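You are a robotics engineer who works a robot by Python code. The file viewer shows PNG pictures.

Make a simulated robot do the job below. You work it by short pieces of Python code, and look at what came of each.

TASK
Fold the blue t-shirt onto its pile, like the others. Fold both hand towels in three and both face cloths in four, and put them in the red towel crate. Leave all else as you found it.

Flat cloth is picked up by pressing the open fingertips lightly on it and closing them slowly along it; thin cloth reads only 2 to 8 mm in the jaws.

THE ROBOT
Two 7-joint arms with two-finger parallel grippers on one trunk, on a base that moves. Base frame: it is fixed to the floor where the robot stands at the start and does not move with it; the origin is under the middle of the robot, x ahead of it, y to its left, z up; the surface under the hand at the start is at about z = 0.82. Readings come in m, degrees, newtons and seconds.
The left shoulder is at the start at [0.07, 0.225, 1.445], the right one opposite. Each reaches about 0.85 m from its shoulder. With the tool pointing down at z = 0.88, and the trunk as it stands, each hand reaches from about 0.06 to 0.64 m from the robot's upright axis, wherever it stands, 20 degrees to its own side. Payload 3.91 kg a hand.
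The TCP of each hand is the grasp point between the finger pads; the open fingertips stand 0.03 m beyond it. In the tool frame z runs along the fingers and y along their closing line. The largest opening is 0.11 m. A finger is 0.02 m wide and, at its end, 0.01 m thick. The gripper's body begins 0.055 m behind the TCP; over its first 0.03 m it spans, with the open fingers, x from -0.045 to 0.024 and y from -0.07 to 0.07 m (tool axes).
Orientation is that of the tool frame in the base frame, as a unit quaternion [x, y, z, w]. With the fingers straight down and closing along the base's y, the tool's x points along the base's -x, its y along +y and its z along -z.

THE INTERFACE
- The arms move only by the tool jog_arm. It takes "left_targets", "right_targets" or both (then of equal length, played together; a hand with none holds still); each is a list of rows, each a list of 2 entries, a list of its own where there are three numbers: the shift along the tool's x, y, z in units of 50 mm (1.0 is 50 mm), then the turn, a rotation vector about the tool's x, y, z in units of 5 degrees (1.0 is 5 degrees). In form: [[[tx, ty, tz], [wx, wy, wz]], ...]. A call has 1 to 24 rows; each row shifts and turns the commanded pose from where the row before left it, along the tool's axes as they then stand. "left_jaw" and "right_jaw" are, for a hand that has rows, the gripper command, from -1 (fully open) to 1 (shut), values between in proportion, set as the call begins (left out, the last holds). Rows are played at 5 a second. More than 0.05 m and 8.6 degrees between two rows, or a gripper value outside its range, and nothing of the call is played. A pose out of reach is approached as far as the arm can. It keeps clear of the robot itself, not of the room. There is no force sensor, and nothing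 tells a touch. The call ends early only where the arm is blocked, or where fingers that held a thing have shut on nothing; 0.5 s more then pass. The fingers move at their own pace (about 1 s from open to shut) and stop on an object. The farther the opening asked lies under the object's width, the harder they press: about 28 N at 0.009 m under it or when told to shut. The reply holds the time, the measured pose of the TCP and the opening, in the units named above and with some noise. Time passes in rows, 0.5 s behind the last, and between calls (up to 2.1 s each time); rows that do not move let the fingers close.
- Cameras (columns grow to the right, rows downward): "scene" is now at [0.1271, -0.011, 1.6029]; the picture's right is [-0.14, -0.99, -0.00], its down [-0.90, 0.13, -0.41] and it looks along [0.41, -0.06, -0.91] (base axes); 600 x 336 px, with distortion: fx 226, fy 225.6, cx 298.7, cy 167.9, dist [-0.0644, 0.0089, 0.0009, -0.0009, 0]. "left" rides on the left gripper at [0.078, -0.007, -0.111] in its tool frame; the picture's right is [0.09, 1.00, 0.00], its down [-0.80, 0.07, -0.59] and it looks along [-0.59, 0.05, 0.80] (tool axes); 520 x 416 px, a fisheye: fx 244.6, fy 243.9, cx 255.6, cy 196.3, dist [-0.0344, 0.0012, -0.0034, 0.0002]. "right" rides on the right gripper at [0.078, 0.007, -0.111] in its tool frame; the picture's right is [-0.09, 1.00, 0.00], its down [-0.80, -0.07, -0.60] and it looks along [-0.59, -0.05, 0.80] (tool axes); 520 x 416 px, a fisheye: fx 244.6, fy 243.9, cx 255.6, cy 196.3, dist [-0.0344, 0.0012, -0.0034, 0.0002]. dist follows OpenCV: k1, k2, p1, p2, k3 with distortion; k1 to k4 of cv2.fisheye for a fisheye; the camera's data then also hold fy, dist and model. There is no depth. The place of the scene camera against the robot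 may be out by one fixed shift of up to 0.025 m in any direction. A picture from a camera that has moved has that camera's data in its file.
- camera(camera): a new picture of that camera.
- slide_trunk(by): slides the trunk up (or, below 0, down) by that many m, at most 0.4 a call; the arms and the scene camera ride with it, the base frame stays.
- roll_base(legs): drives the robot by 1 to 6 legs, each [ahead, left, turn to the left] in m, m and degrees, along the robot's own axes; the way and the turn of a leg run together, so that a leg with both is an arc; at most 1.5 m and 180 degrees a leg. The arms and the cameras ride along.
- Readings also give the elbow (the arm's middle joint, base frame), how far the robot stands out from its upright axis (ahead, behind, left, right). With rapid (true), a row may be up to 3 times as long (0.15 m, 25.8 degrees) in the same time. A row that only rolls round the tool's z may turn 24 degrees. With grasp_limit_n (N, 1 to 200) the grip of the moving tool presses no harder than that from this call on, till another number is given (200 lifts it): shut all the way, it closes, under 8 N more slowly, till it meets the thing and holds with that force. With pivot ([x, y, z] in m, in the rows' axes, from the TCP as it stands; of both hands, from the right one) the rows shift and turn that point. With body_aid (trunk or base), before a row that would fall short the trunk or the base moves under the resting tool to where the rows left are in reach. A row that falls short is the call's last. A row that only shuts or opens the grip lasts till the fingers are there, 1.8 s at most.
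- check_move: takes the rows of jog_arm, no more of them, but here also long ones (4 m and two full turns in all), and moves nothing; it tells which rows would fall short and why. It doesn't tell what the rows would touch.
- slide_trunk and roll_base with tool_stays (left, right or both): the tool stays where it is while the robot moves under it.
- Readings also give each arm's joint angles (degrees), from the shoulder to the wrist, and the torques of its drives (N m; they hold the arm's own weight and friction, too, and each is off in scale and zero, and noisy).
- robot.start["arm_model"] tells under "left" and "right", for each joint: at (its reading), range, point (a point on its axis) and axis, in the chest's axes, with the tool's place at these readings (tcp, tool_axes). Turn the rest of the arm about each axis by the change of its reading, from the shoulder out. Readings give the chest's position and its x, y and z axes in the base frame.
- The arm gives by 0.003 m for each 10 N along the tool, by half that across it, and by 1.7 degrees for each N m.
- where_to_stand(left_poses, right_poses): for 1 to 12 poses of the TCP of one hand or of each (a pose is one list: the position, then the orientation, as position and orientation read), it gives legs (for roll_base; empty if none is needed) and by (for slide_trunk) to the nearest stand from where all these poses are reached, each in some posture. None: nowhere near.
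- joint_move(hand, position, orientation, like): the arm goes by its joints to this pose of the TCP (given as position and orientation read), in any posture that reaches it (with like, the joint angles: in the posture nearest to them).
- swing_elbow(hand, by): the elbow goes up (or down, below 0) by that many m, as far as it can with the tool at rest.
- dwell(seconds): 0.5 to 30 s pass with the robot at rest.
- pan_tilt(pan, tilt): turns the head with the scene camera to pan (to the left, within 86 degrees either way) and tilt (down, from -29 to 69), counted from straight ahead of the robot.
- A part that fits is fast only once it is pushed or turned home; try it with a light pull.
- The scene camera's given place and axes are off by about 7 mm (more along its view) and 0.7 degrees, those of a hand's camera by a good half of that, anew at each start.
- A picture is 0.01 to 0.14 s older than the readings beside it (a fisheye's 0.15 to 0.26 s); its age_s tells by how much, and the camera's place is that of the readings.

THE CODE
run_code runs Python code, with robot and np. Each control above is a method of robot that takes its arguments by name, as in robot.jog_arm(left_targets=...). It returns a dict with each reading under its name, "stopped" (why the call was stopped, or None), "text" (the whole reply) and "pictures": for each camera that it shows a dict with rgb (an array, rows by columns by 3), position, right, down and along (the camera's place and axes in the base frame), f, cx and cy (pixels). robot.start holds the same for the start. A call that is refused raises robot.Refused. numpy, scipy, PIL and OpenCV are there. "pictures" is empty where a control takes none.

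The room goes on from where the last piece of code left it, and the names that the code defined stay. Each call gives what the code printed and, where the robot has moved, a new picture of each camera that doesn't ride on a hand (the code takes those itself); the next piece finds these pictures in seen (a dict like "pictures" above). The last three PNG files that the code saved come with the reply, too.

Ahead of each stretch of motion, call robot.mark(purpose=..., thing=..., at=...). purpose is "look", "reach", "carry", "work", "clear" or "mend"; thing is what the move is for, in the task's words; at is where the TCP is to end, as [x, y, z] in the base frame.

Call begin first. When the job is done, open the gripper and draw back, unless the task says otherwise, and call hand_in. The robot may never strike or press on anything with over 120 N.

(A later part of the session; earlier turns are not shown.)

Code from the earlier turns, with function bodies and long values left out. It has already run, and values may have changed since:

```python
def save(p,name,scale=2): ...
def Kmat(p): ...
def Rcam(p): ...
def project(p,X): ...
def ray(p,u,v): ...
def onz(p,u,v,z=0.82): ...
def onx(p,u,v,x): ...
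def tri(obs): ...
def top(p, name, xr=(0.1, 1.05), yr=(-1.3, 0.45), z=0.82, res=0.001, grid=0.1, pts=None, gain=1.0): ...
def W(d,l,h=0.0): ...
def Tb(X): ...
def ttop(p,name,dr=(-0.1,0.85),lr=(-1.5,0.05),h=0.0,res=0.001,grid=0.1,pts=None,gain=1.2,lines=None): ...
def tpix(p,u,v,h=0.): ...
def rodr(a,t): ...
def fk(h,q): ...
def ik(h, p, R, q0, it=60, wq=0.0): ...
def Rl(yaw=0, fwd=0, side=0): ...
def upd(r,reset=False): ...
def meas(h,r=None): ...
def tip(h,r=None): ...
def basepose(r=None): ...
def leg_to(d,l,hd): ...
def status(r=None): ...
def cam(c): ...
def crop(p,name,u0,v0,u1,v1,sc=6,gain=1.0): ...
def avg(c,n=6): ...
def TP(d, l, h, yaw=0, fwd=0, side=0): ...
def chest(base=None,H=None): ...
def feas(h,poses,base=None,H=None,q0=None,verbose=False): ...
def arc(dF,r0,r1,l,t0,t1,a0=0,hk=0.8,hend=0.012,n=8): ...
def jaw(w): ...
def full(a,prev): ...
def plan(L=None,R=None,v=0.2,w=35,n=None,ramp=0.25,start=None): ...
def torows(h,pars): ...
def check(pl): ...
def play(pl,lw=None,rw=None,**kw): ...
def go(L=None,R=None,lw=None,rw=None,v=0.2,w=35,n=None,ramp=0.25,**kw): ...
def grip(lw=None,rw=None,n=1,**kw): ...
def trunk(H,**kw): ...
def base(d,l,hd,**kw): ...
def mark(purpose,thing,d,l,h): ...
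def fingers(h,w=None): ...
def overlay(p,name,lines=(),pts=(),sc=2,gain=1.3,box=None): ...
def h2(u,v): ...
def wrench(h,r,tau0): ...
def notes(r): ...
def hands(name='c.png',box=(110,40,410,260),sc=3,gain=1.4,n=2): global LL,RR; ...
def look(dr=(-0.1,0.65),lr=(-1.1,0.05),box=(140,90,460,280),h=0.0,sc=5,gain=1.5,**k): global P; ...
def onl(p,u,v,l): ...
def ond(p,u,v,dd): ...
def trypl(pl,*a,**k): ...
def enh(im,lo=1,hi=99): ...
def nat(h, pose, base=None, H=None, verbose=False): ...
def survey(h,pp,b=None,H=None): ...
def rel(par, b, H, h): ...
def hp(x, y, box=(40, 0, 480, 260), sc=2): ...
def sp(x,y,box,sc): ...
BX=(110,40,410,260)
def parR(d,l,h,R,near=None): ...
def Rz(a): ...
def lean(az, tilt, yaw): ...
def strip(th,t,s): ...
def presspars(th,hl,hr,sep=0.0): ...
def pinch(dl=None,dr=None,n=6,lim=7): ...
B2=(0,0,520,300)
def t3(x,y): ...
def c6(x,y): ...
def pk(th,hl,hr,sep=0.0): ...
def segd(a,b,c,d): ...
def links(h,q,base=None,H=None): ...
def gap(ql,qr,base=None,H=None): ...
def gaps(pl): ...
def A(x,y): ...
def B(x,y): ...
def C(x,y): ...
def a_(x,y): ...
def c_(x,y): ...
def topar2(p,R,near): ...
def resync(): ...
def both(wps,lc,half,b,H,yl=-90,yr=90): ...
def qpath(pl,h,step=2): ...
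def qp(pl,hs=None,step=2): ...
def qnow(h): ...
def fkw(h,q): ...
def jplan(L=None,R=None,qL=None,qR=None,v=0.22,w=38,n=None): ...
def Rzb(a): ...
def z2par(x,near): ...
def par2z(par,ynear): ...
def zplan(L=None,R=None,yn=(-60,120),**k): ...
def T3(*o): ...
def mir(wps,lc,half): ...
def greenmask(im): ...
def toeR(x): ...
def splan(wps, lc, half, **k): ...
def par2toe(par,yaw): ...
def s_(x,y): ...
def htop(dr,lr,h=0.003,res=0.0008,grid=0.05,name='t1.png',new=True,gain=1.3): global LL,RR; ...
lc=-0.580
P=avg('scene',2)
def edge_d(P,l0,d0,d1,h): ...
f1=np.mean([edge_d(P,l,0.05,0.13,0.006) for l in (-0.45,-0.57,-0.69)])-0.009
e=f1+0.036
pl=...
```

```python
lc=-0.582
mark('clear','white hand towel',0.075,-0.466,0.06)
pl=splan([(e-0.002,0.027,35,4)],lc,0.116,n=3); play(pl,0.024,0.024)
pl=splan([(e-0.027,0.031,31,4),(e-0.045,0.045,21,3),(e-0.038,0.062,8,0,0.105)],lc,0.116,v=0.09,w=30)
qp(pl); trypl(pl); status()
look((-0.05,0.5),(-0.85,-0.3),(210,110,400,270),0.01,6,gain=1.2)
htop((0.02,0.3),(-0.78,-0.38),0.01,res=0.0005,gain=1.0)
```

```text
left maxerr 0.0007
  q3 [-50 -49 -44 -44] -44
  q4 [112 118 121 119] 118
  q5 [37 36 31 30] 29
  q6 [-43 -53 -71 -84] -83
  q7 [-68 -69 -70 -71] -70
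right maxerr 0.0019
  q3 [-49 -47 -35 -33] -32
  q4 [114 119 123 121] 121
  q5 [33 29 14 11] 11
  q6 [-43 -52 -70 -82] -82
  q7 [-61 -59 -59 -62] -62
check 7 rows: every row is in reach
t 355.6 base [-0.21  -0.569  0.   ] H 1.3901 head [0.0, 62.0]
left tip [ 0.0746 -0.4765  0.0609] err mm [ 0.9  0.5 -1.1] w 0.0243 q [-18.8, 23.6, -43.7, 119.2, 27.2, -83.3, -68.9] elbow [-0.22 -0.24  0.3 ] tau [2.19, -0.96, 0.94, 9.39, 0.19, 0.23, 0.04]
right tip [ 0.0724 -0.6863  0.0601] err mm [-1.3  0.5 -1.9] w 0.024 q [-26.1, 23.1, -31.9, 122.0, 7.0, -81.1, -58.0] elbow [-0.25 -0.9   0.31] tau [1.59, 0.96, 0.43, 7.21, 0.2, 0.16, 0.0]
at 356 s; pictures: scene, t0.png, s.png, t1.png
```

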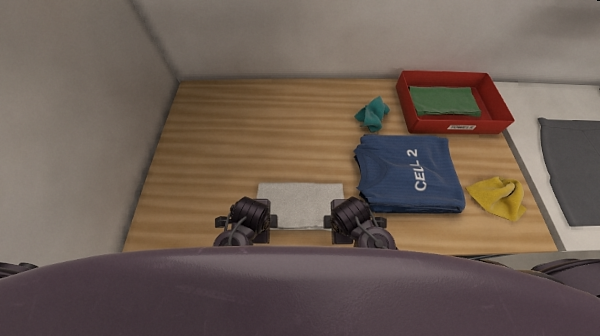

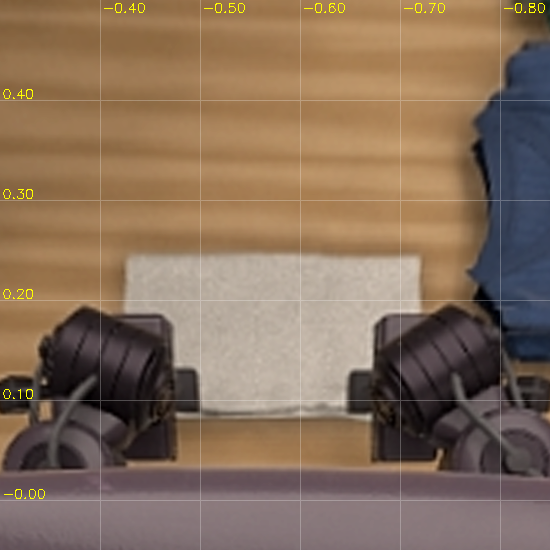

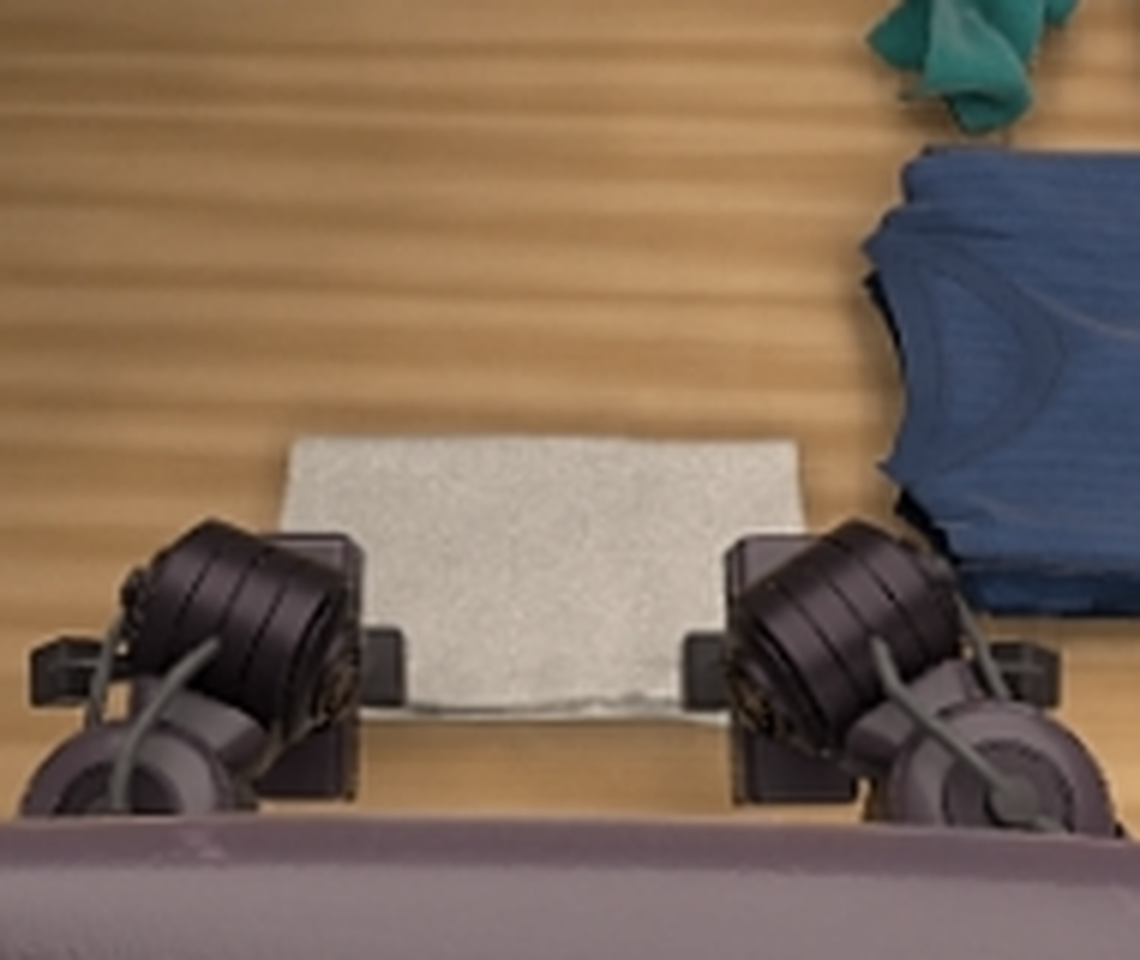

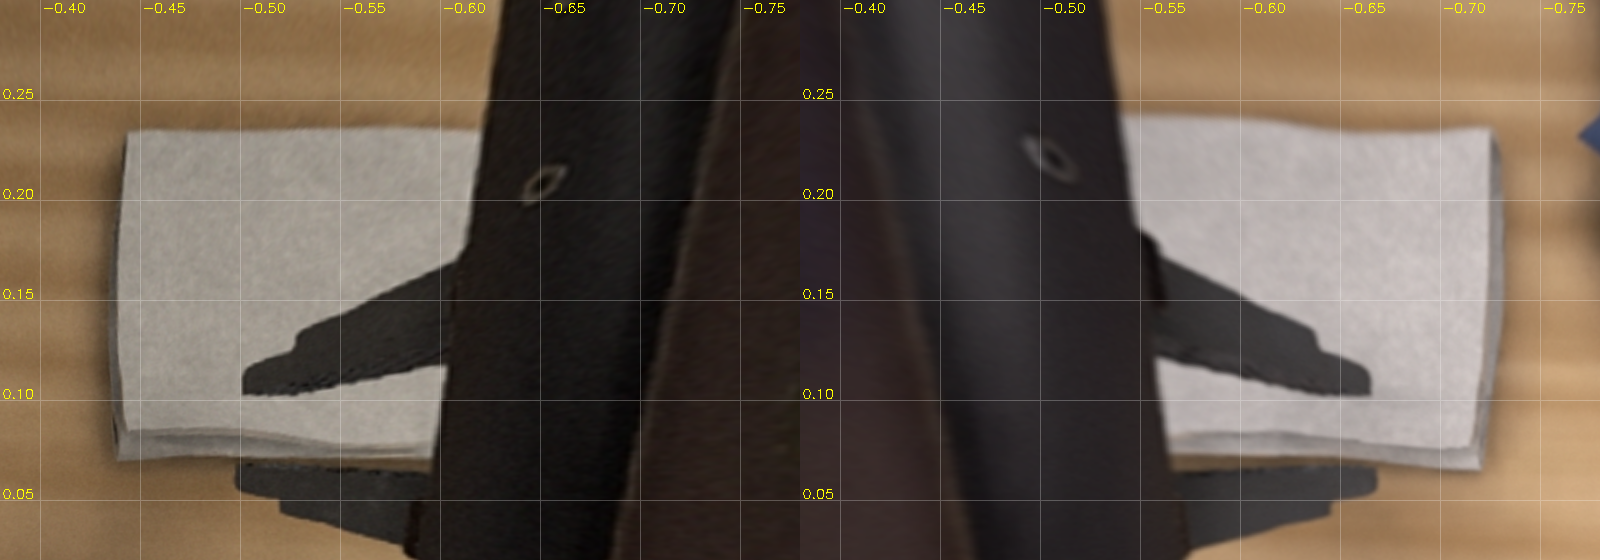

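```python
mark('reach','white hand towel',0.093,-0.492,0.003)
pl=splan([(0.088,0.03,7,0),((0.0925,0.091),0.003,7,0)],lc,0.09,v=0.06,w=30)
qp(pl); trypl(pl,0.055,0.055); status()
hands('c0.png',BX,3,gain=1.1)
pinch((0.015,0,0.002),(0.015,0,0.002))
status()
hands('c.png',BX,3,gain=1.1)
```

```text
left maxerr 0.0002
  q3 [-44 -43 -41 -39] -39
  q4 [118 113 108 105] 105
  q5 [27 26 24 23] 22
  q6 [-84 -82 -79 -77] -76
  q7 [-69 -70 -71 -71] -71
right maxerr 0.0001
  q3 [-32 -33 -33 -33] -32
  q4 [121 115 111 108] 107
  q5 [7 6 6 6] 5
  q6 [-82 -81 -78 -76] -75
  q7 [-58 -58 -59 -59] -58
check 7 rows: every row is in reach
t 357.2 base [-0.21  -0.569  0.   ] H 1.3906 head [0.0, 62.0]
left tip [ 0.093  -0.4918  0.005 ] err mm [0.2 0.3 1.9] w 0.0554 q [-17.7, 14.8, -39.6, 105.8, 22.4, -76.1, -70.5] elbow [-0.22 -0.28  0.29] tau [3.27, -2.76, 0.58, 6.78, -0.04, 0.26, 0.05]
right tip [ 0.0909 -0.671   0.005 ] err mm [-0.5  0.9  1.9] w 0.0548 q [-20.5, 18.3, -33.3, 108.7, 5.5, -75.3, -57.5] elbow [-0.23 -0.88  0.3 ] tau [0.43, 0.4, -0.54, 4.4, -0.02, 0.09, 0.12]
t 362.3 base [-0.21  -0.569  0.   ] H 1.3902 head [0.0, 62.0]
left tip [ 0.1069 -0.4924  0.0071] err mm [-0.9 -0.2  2. ] w 0.0163 q [-16.4, 13.0, -37.6, 104.7, 20.4, -77.1, -71.1] elbow [-0.21 -0.29  0.28] tau [3.64, -1.17, 0.9, 6.41, 0.3, 0.37, 0.05]
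right tip [ 0.1047 -0.6705  0.0066] err mm [-1.6  1.3  1.5] w 0.0189 q [-19.1, 16.4, -31.6, 107.5, 3.8, -76.1, -58.2] elbow [-0.22 -0.87  0.29] tau [2.39, 0.2, 1.33, 4.86, 0.24, 0.18, -0.07]
at 362 s; pictures: scene, c0.png, c.png
```

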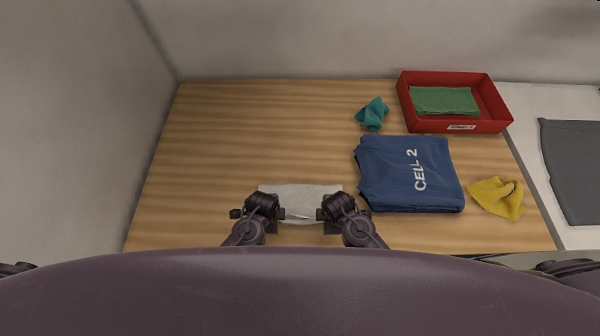

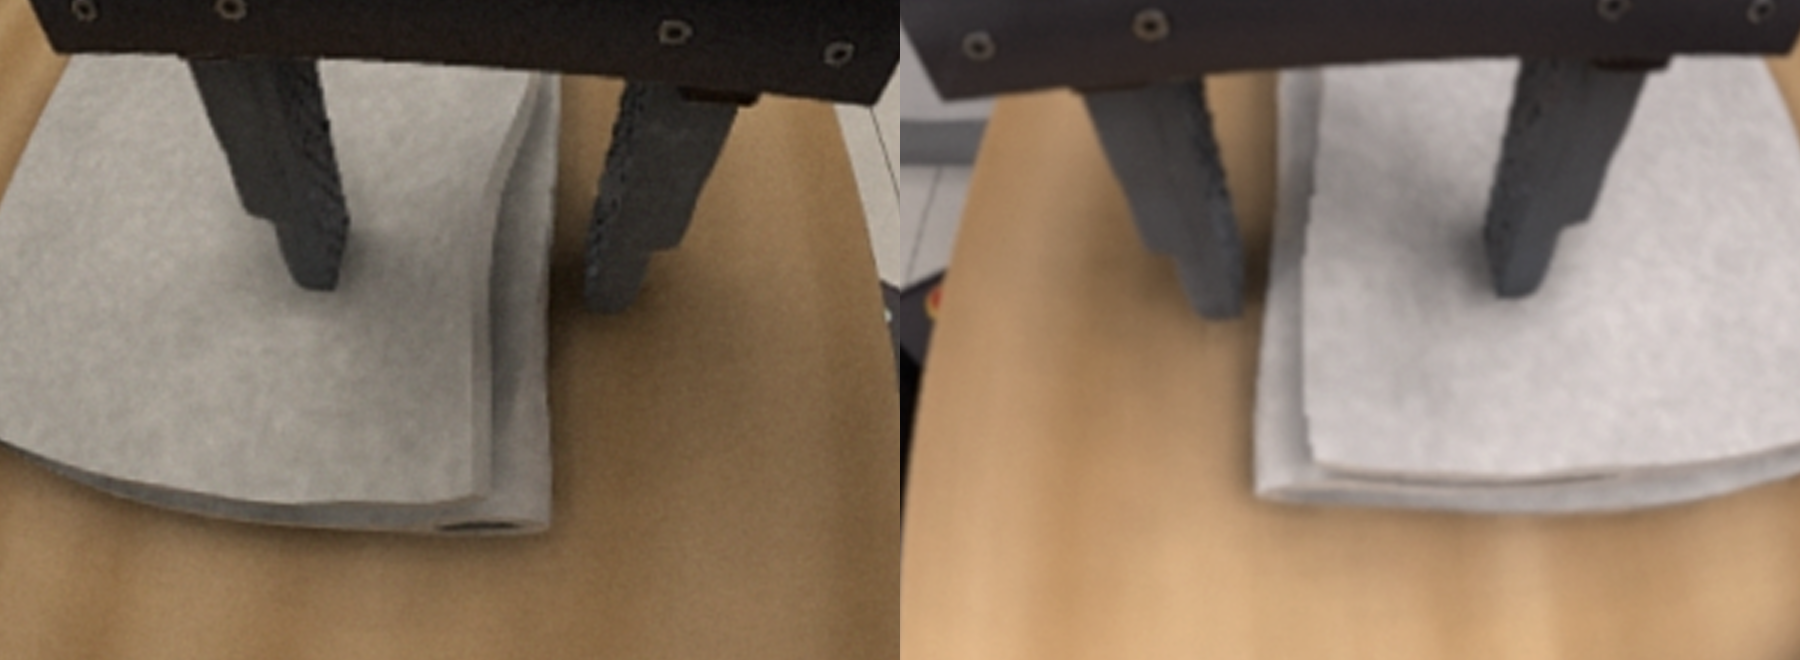

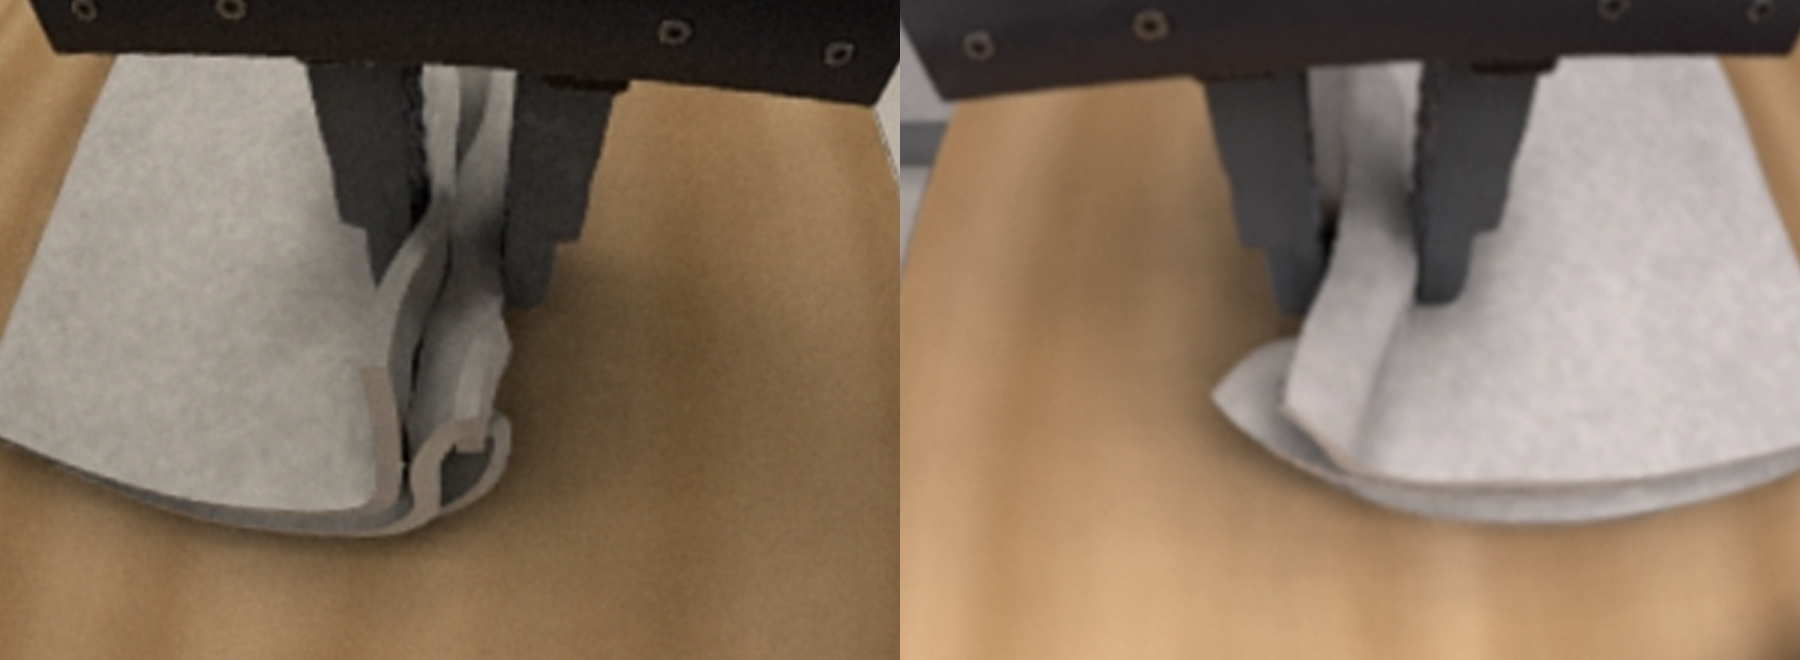

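```python
mark('carry','white hand towel',0.59,-1.136,0.04)
grip(0,0,grasp_limit_n=30)
pl=splan([(0.135,0.06,12,1),(0.22,0.165,26,3),(0.36,0.27,44,3)],lc,0.09,v=0.16,w=30)
qp(pl); trypl(pl); status()
hands('c.png',B2,2,gain=1.1)
```

```text
left maxerr 0.0003
  q3 [-38 -39 -40 -40 -40 -39 -37 -36] -35
  q4 [104 110 116 119 120 118 114 112] 111
  q5 [20 22 23 23 22 21 20 19] 19
  q6 [-78 -81 -83 -84 -84 -82 -79 -77] -77
  q7 [-71 -70 -69 -69 -69 -70 -71 -72] -71
right maxerr 0.0001
  q3 [-31 -30 -29 -28 -28 -28 -27 -27] -27
  q4 [107 113 119 122 122 120 116 114] 114
  q5 [3 3 3 3 3 3 2 2] 2
  q6 [-77 -80 -82 -82 -82 -81 -78 -77] -76
  q7 [-59 -59 -59 -60 -60 -60 -61 -61] -61
check 15 rows: every row is in reach
t 367.0 base [-0.21  -0.569  0.   ] H 1.3902 head [0.0, 62.0]
left tip [ 0.3601 -0.4912  0.2703] err mm [0.1 1.  0.2] w 0.0083 q [13.3, 14.1, -35.7, 113.6, 21.9, -77.6, -74.3] elbow [-0.06 -0.28  0.29] tau [12.0, -1.97, 3.82, 8.95, 0.47, 0.72, -0.05]
right tip [ 0.3593 -0.6721  0.2701] err mm [-0.9 -0.1 -0.1] w 0.0112 q [10.3, 17.5, -28.1, 116.3, 0.9, -76.9, -57.8] elbow [-0.07 -0.88  0.29] tau [10.27, 0.33, 4.18, 6.98, 0.63, 0.4, -0.09]
at 368 s; pictures: scene
```

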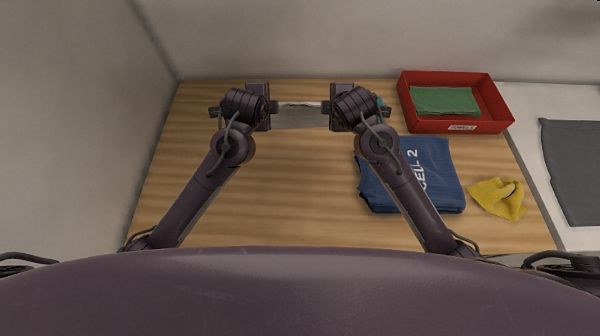

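View /workdir/runs/start0/c.png

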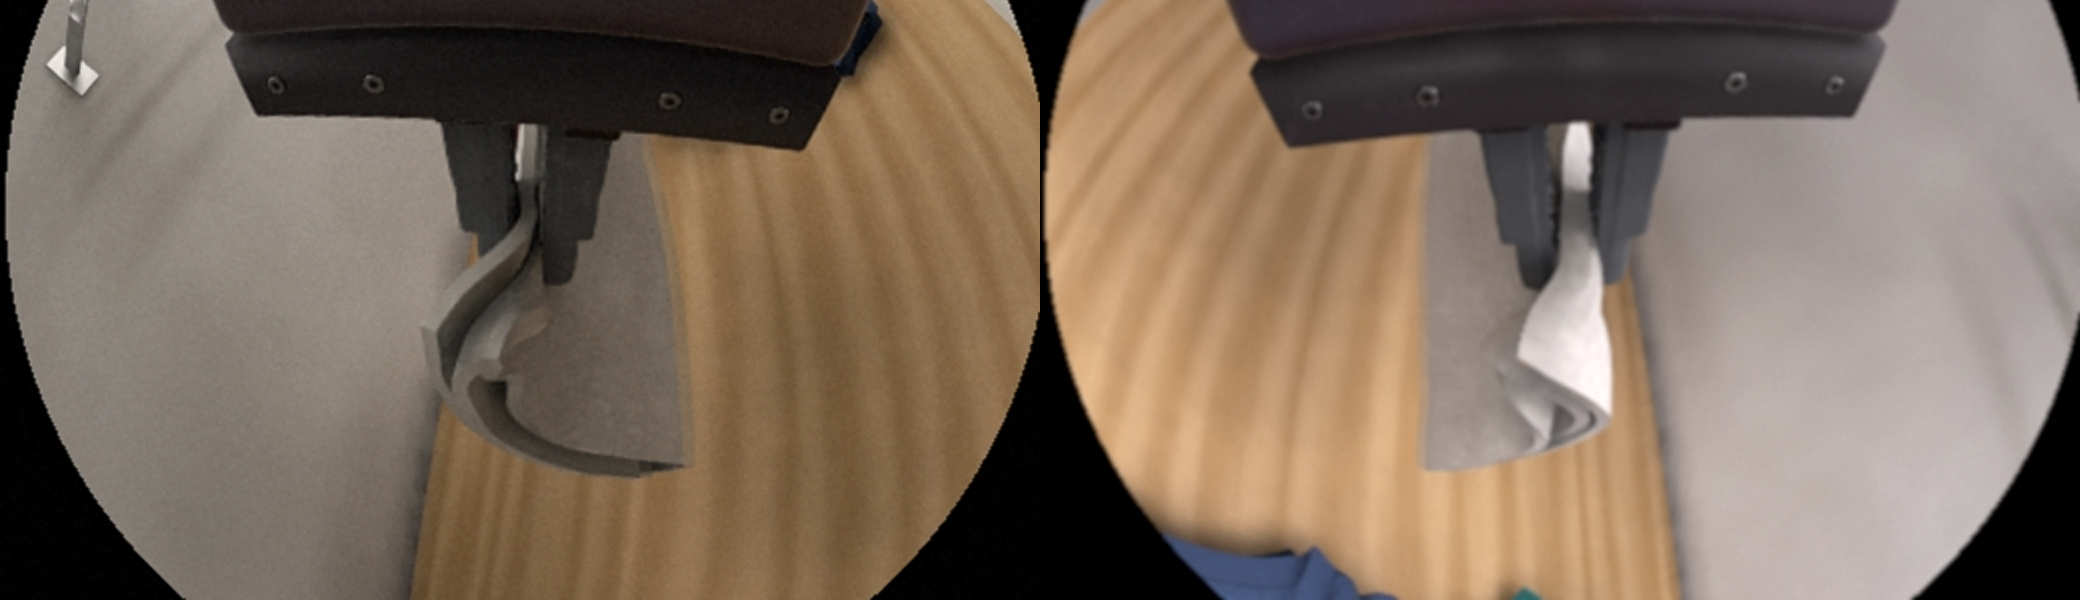

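```python
base(-0.12,-1.12,-6)
upd(robot.pan_tilt(pan=0,tilt=48))
resync(); status()
lc=-1.226
pl=splan([(0.60,0.28,48,2),(0.70,0.29,51,2)],lc,0.09,v=0.18,w=30)
qp(pl); trypl(pl)
status()
hands('c.png',B2,2,gain=1.1)
```

```text
t 374.7 base [-0.123 -1.13  -5.5  ] H 1.3902 head [0.0, 48.1]
left tip [ 0.4555 -1.1077  0.2695] err mm [0. 0. 0.] w 0.0083 q [13.1, 13.7, -35.3, 113.4, 21.7, -77.5, -74.2] elbow [ 0.06 -0.86  0.29] tau [11.9, -1.62, 3.38, 8.75, 0.34, 0.59, -0.09]
right tip [ 0.4363 -1.2872  0.2695] err mm [0. 0. 0.] w 0.0109 q [10.3, 17.5, -28.2, 116.3, 0.9, -76.9, -57.8] elbow [-0.01 -1.45  0.29] tau [10.61, 0.23, 3.75, 6.99, 0.72, 0.41, -0.02]
left maxerr 0.0006
  q3 [-36 -38 -37 -32 -27] -26
  q4 [111 100  86  71  53] 49
  q5 [22 23 22 17 12] 11
  q6 [-77 -75 -70 -63 -54] -52
  q7 [-74 -71 -70 -70 -69] -68
right maxerr 0.0007
  q3 [-26 -18 -15 -16 -16] -16
  q4 [114 103  89  72  52] 48
  q5 [ -1  -8 -12 -10  -9] -8
  q6 [-76 -71 -65 -58 -49] -47
  q7 [-59 -64 -67 -69 -71] -70
check 10 rows: every row is in reach
t 377.4 base [-0.123 -1.13  -5.5  ] H 1.3907 head [0.0, 48.1]
left tip [ 0.6999 -1.1368  0.2909] err mm [-0.1 -0.8  0.9] w 0.0083 q [49.4, -4.0, -28.2, 52.9, 10.7, -53.7, -66.9] elbow [ 0.21 -0.96  0.39] tau [21.75, -2.71, 2.02, 9.77, 0.83, 0.73, 0.11]
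right tip [ 0.7003 -1.3164  0.2902] err mm [ 0.3 -0.5  0.2] w 0.0108 q [49.9, 0.0, -16.3, 51.5, -8.9, -48.2, -70.3] elbow [ 0.17 -1.38  0.39] tau [21.23, 0.04, 1.71, 7.87, 0.71, 0.83, -0.11]
at 378 s; pictures: scene
```

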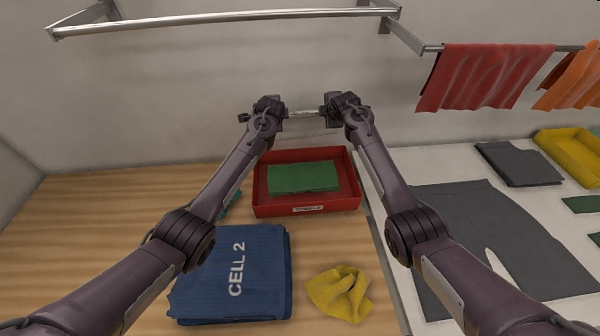

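View /workdir/runs/start0/c.png

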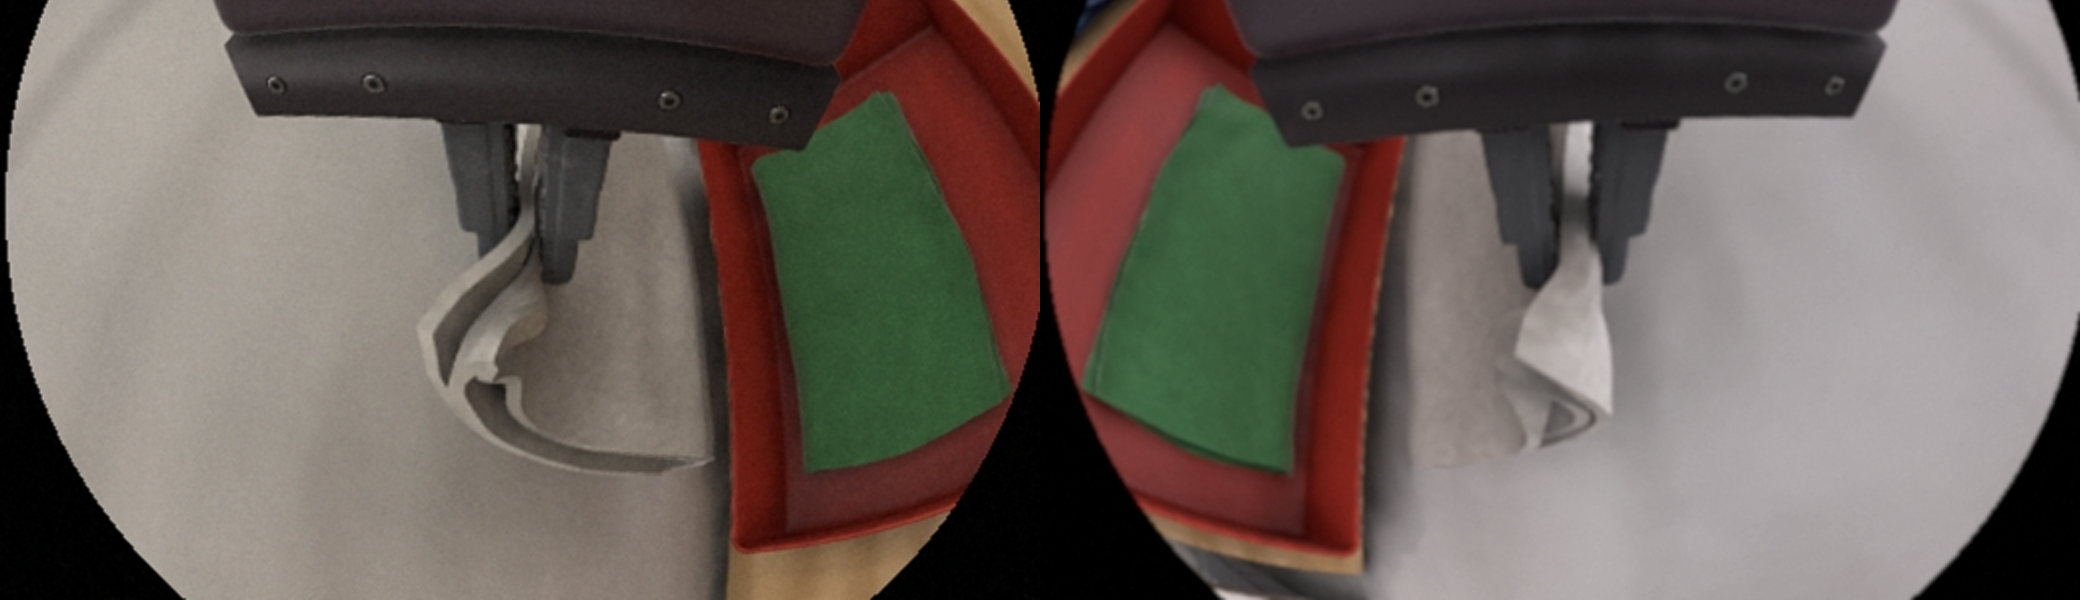

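```python
G=[tpix(*hp(*xy,B2,2),0.017) for xy in ((805,472),(1010,395),(1293,474),(1083,390))]
print(np.round(G,3))
lc=float(np.mean([g[1] for g in G])); df=(G[0][0]+G[2][0])/2; print(lc,df)
trunk(1.265); resync()
o=df-0.722
wps=[(0.701+o,0.132,48,1),(0.668+o,0.098,38,0),(0.630+o,0.066,28,0),(0.592+o,0.036,21,0)]
pl=splan(wps,lc,0.09,v=0.13,w=30)
qp(pl); trypl(pl); status()
hands('c.png',(0,0,520,416),2,gain=1.1)
```

```text
[[ 0.717 -1.087  0.017]
 [ 0.555 -1.088  0.017]
 [ 0.718 -1.367  0.017]
 [ 0.551 -1.363  0.017]]
-1.2263497586215752 0.7174081285006032
left maxerr 0.0003
  q3 [-27 -26 -23 -21 -20] -20
  q4 [50 44 46 48 50] 50
  q5 [12 11  9  8  8] 7
  q6 [-52 -54 -64 -71 -74] -74
  q7 [-69 -68 -69 -70 -70] -70
right maxerr 0.0003
  q3 [-16 -17 -15 -13 -12] -11
  q4 [49 44 46 48 50] 50
  q5 [ -8  -7 -10 -13 -14] -13
  q6 [-47 -49 -60 -69 -72] -71
  q7 [-71 -71 -71 -70 -70] -70
check 9 rows: every row is in reach
t 385.1 base [-0.123 -1.13  -5.5  ] H 1.2652 head [0.0, 48.1]
left tip [ 0.5875 -1.1353  0.0352] err mm [-0.2  1.1 -0.9] w 0.0079 q [41.6, -7.9, -21.3, 52.5, 6.4, -74.5, -68.7] elbow [ 0.18 -0.98  0.24] tau [19.77, -4.31, 1.21, 9.33, 0.52, -0.09, 0.04]
right tip [ 0.588  -1.3159  0.0355] err mm [ 0.5  0.4 -0.5] w 0.0106 q [43.3, -1.9, -12.5, 51.4, -15.3, -72.1, -68.1] elbow [ 0.15 -1.37  0.24] tau [19.1, -0.53, 1.47, 7.15, 0.36, -0.07, -0.07]
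at 385 s; pictures: scene
```

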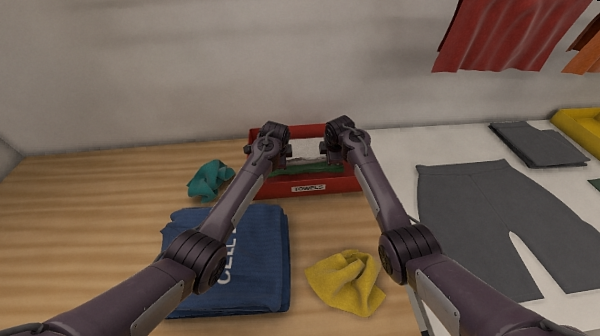

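View /workdir/runs/start0/c.png

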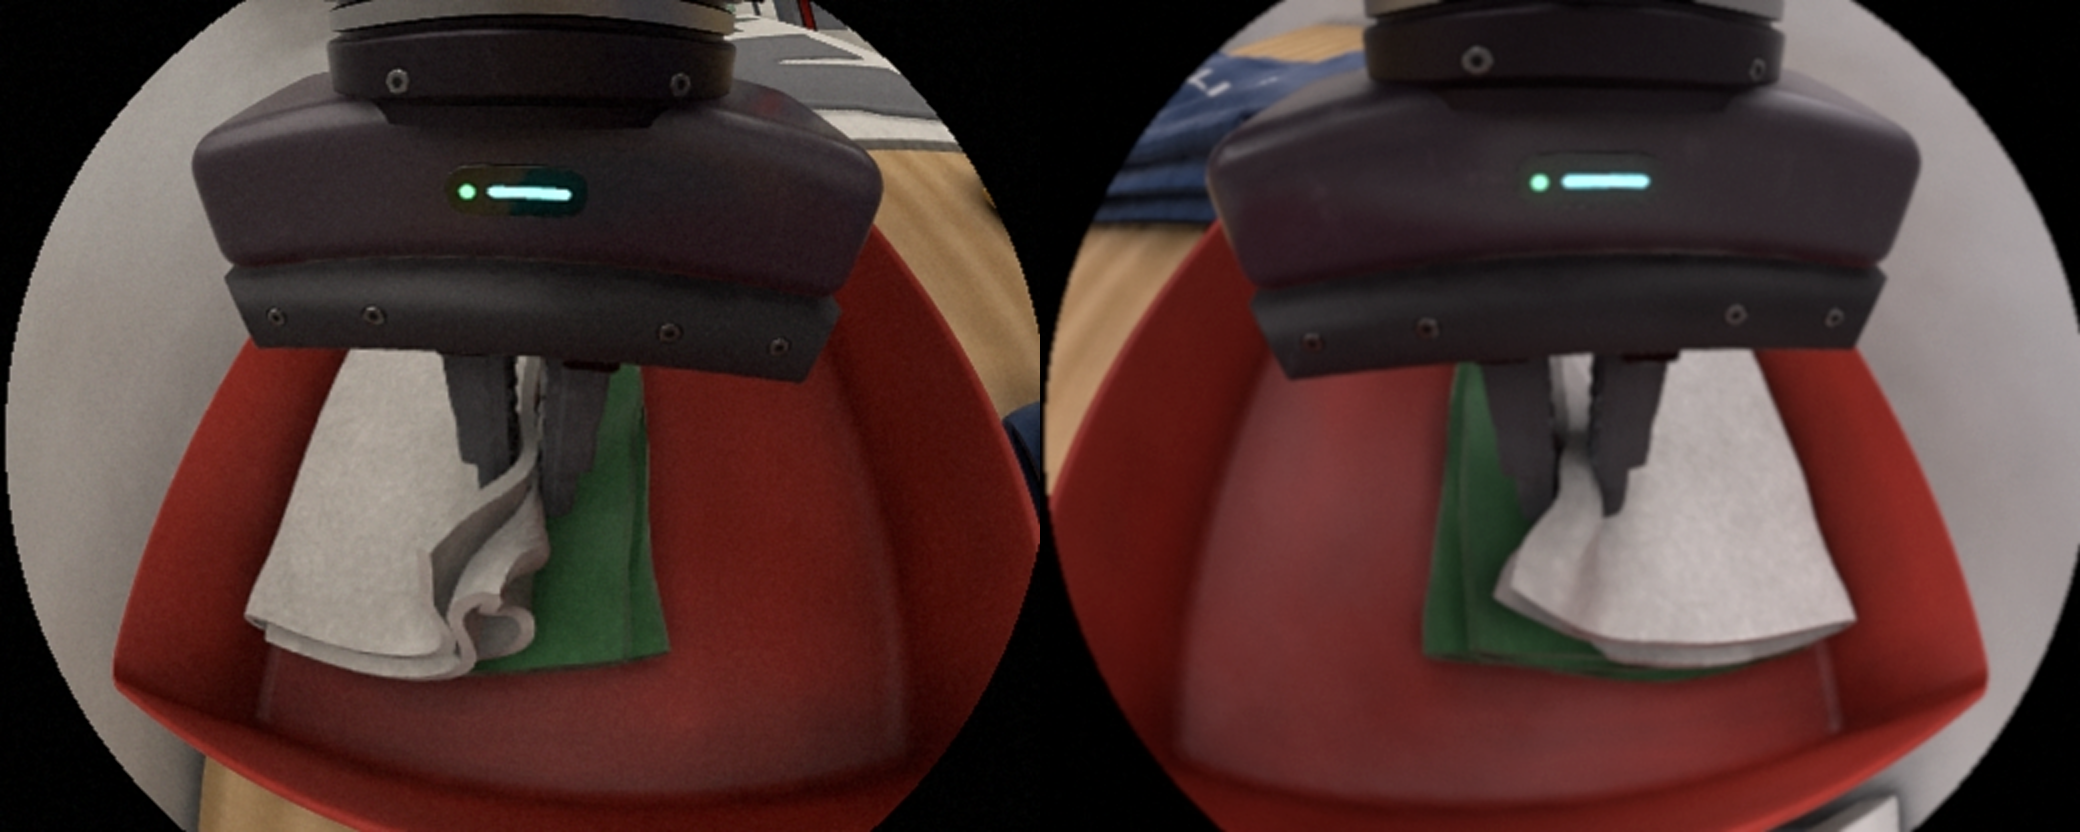

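```python
mark('clear','white hand towel',0.53,-1.136,0.15)
pl=splan([(0.583,0.037,21,0)],lc,0.09,n=3); play(pl,0.036,0.036)
pl=splan([(0.556,0.043,17,0),(0.542,0.085,21,0),(0.53,0.15,38,2)],lc,0.09,v=0.11,w=35)
qp(pl); trypl(pl); status()
look((0.4,0.85),(-1.5,-0.95),(230,100,390,210),0.03,7,gain=1.2)
hands('c.png',B2,2,gain=1.1)
htop((0.48,0.78),(-1.43,-1.03),0.028,res=0.0005,gain=1.1,new=False)
```

```text
left maxerr 0.0004
  q3 [-21 -22 -27 -34] -35
  q4 [54 64 77 90] 91
  q5 [ 6  7  9 12] 12
  q6 [-77 -85 -88 -84] -82
  q7 [-69 -69 -67 -64] -62
right maxerr 0.0004
  q3 [-11  -9  -8  -9] -8
  q4 [53 64 78 91] 93
  q5 [-16 -19 -20 -20] -20
  q6 [-75 -83 -86 -80] -78
  q7 [-68 -68 -67 -66] -65
check 8 rows: every row is in reach
t 388.2 base [-0.123 -1.13  -5.5  ] H 1.2652 head [0.0, 48.1]
left tip [ 0.5291 -1.1348  0.1492] err mm [-0.9  1.4 -0.8] w 0.0358 q [30.0, 5.9, -35.4, 92.7, 11.4, -83.4, -61.4] elbow [ 0.14 -0.91  0.19] tau [16.4, -4.89, 3.25, 8.75, 0.27, 0.57, -0.03]
right tip [ 0.5295 -1.316   0.1499] err mm [-0.5  0.4 -0.1] w 0.0357 q [24.2, 1.3, -9.4, 94.2, -21.3, -78.7, -63.8] elbow [ 0.07 -1.38  0.18] tau [14.87, -1.15, 0.75, 7.21, 0.35, 0.46, 0.01]
at 388 s; pictures: scene, t0.png, s.png, t1.png
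```

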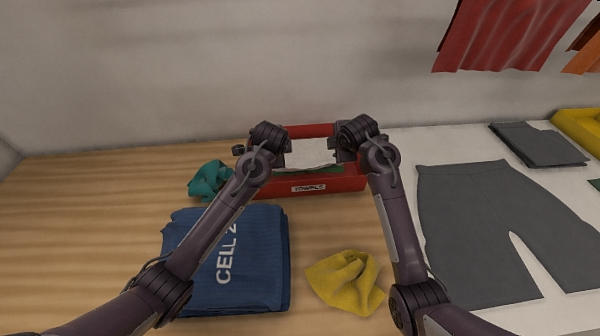

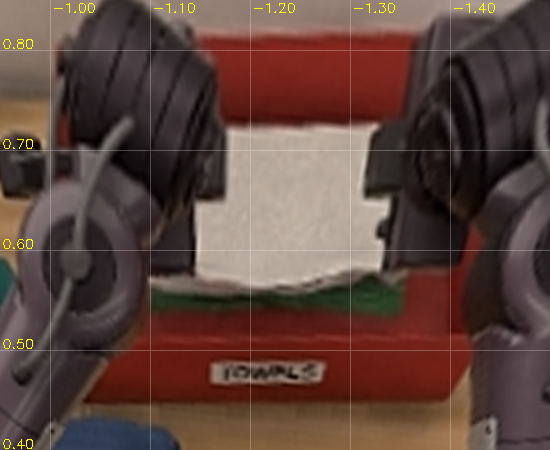

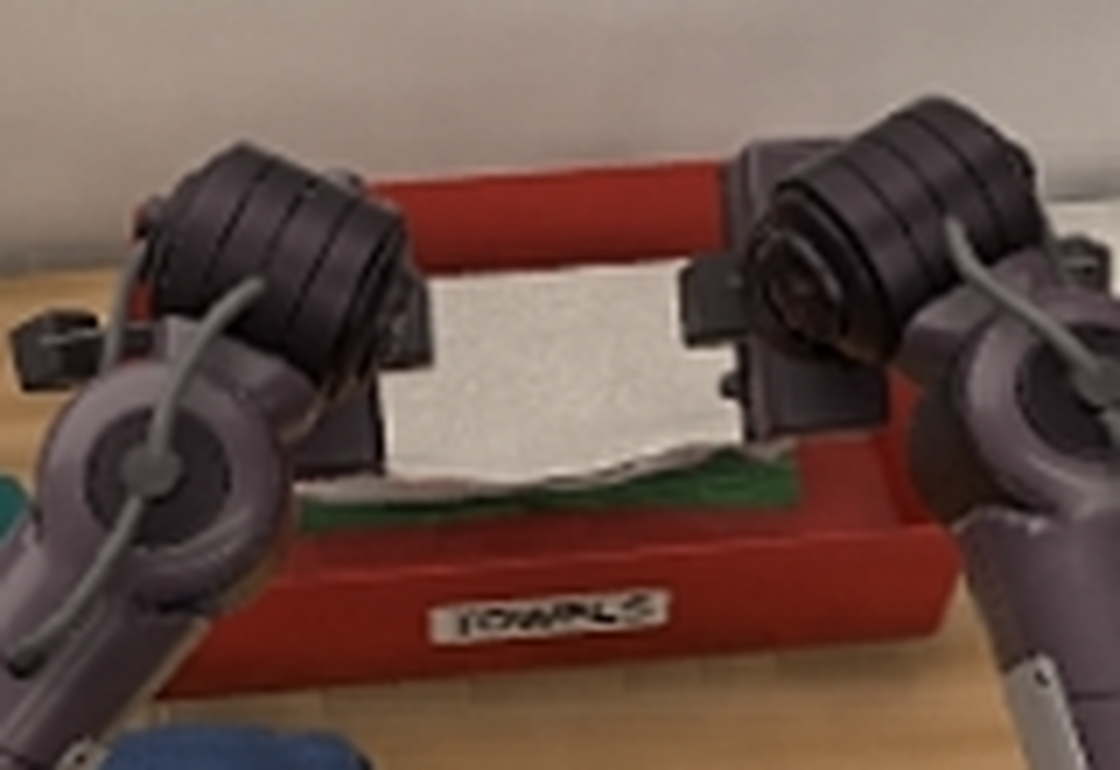

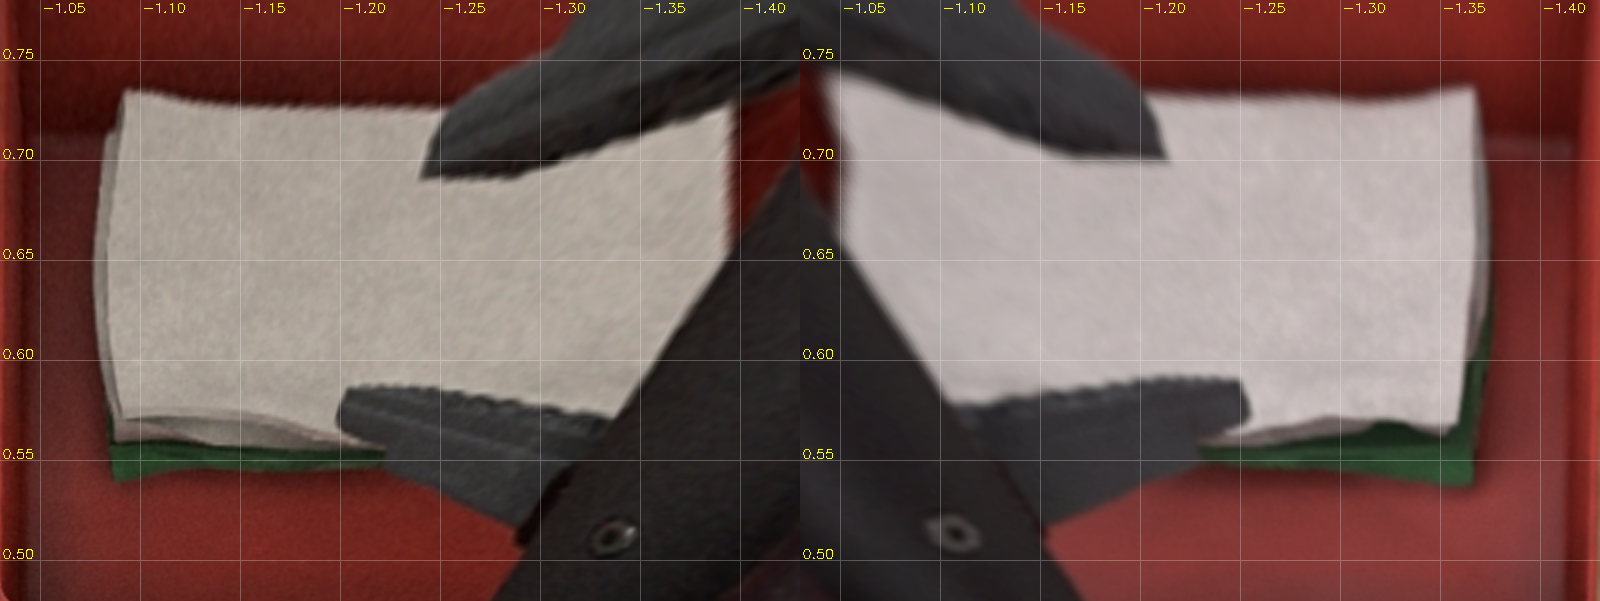

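View /workdir/runs/start0/c.png

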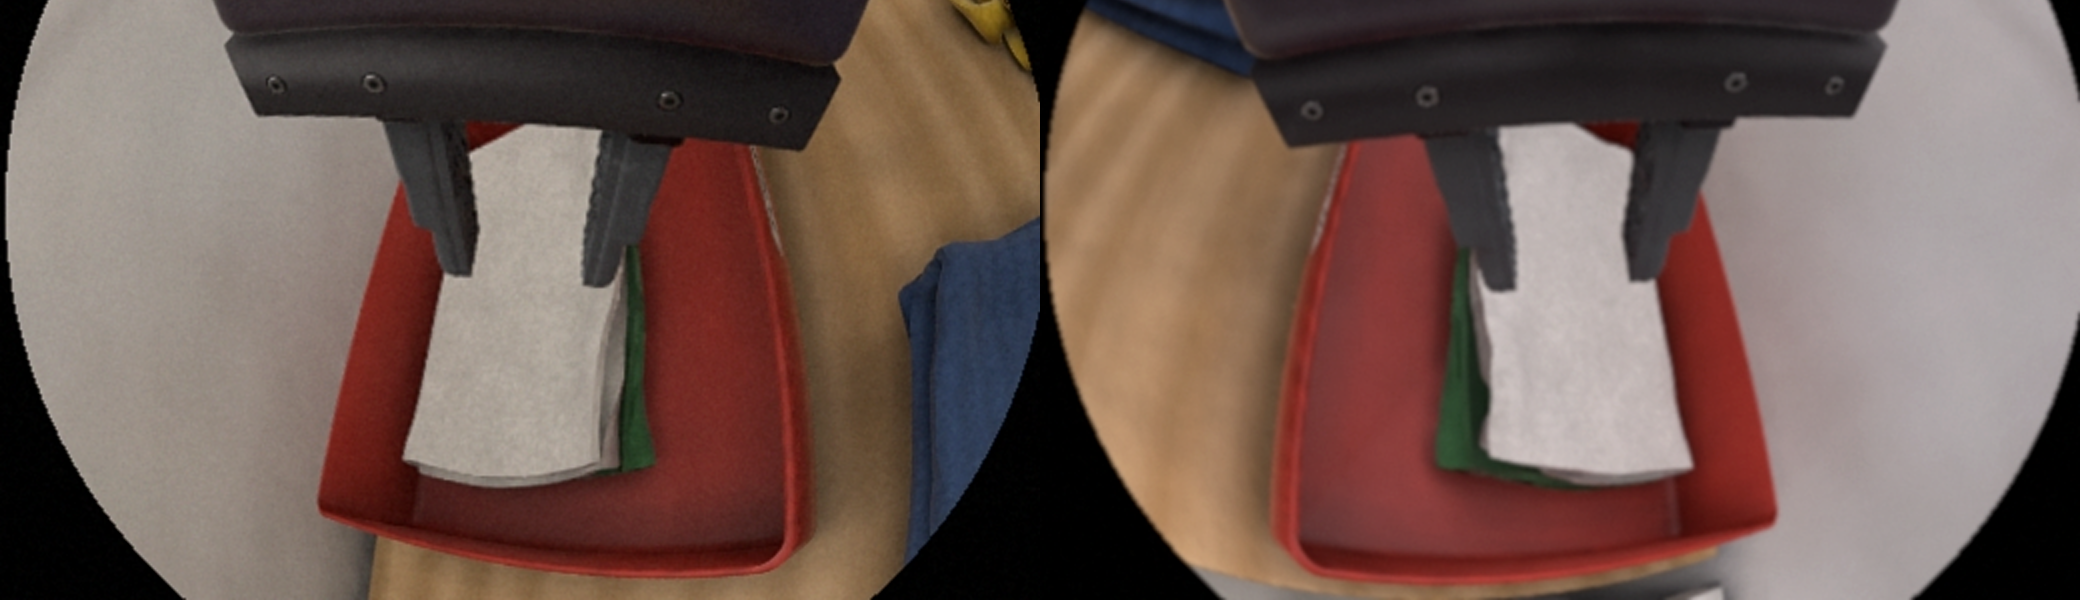

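```python
PE=avg('scene',6)
crop(PE,'s.png',295,238,400,330,sc=10,gain=1.3)
crop(PE,'s2.png',175,150,245,212,sc=12,gain=1.5)
ttop(PE,'t0.png',(0.02,0.36),(-1.45,-1.1),0.005,0.0004,0.05)
```

```text
at 388 s; pictures: s.png, s2.png, t0.png
```

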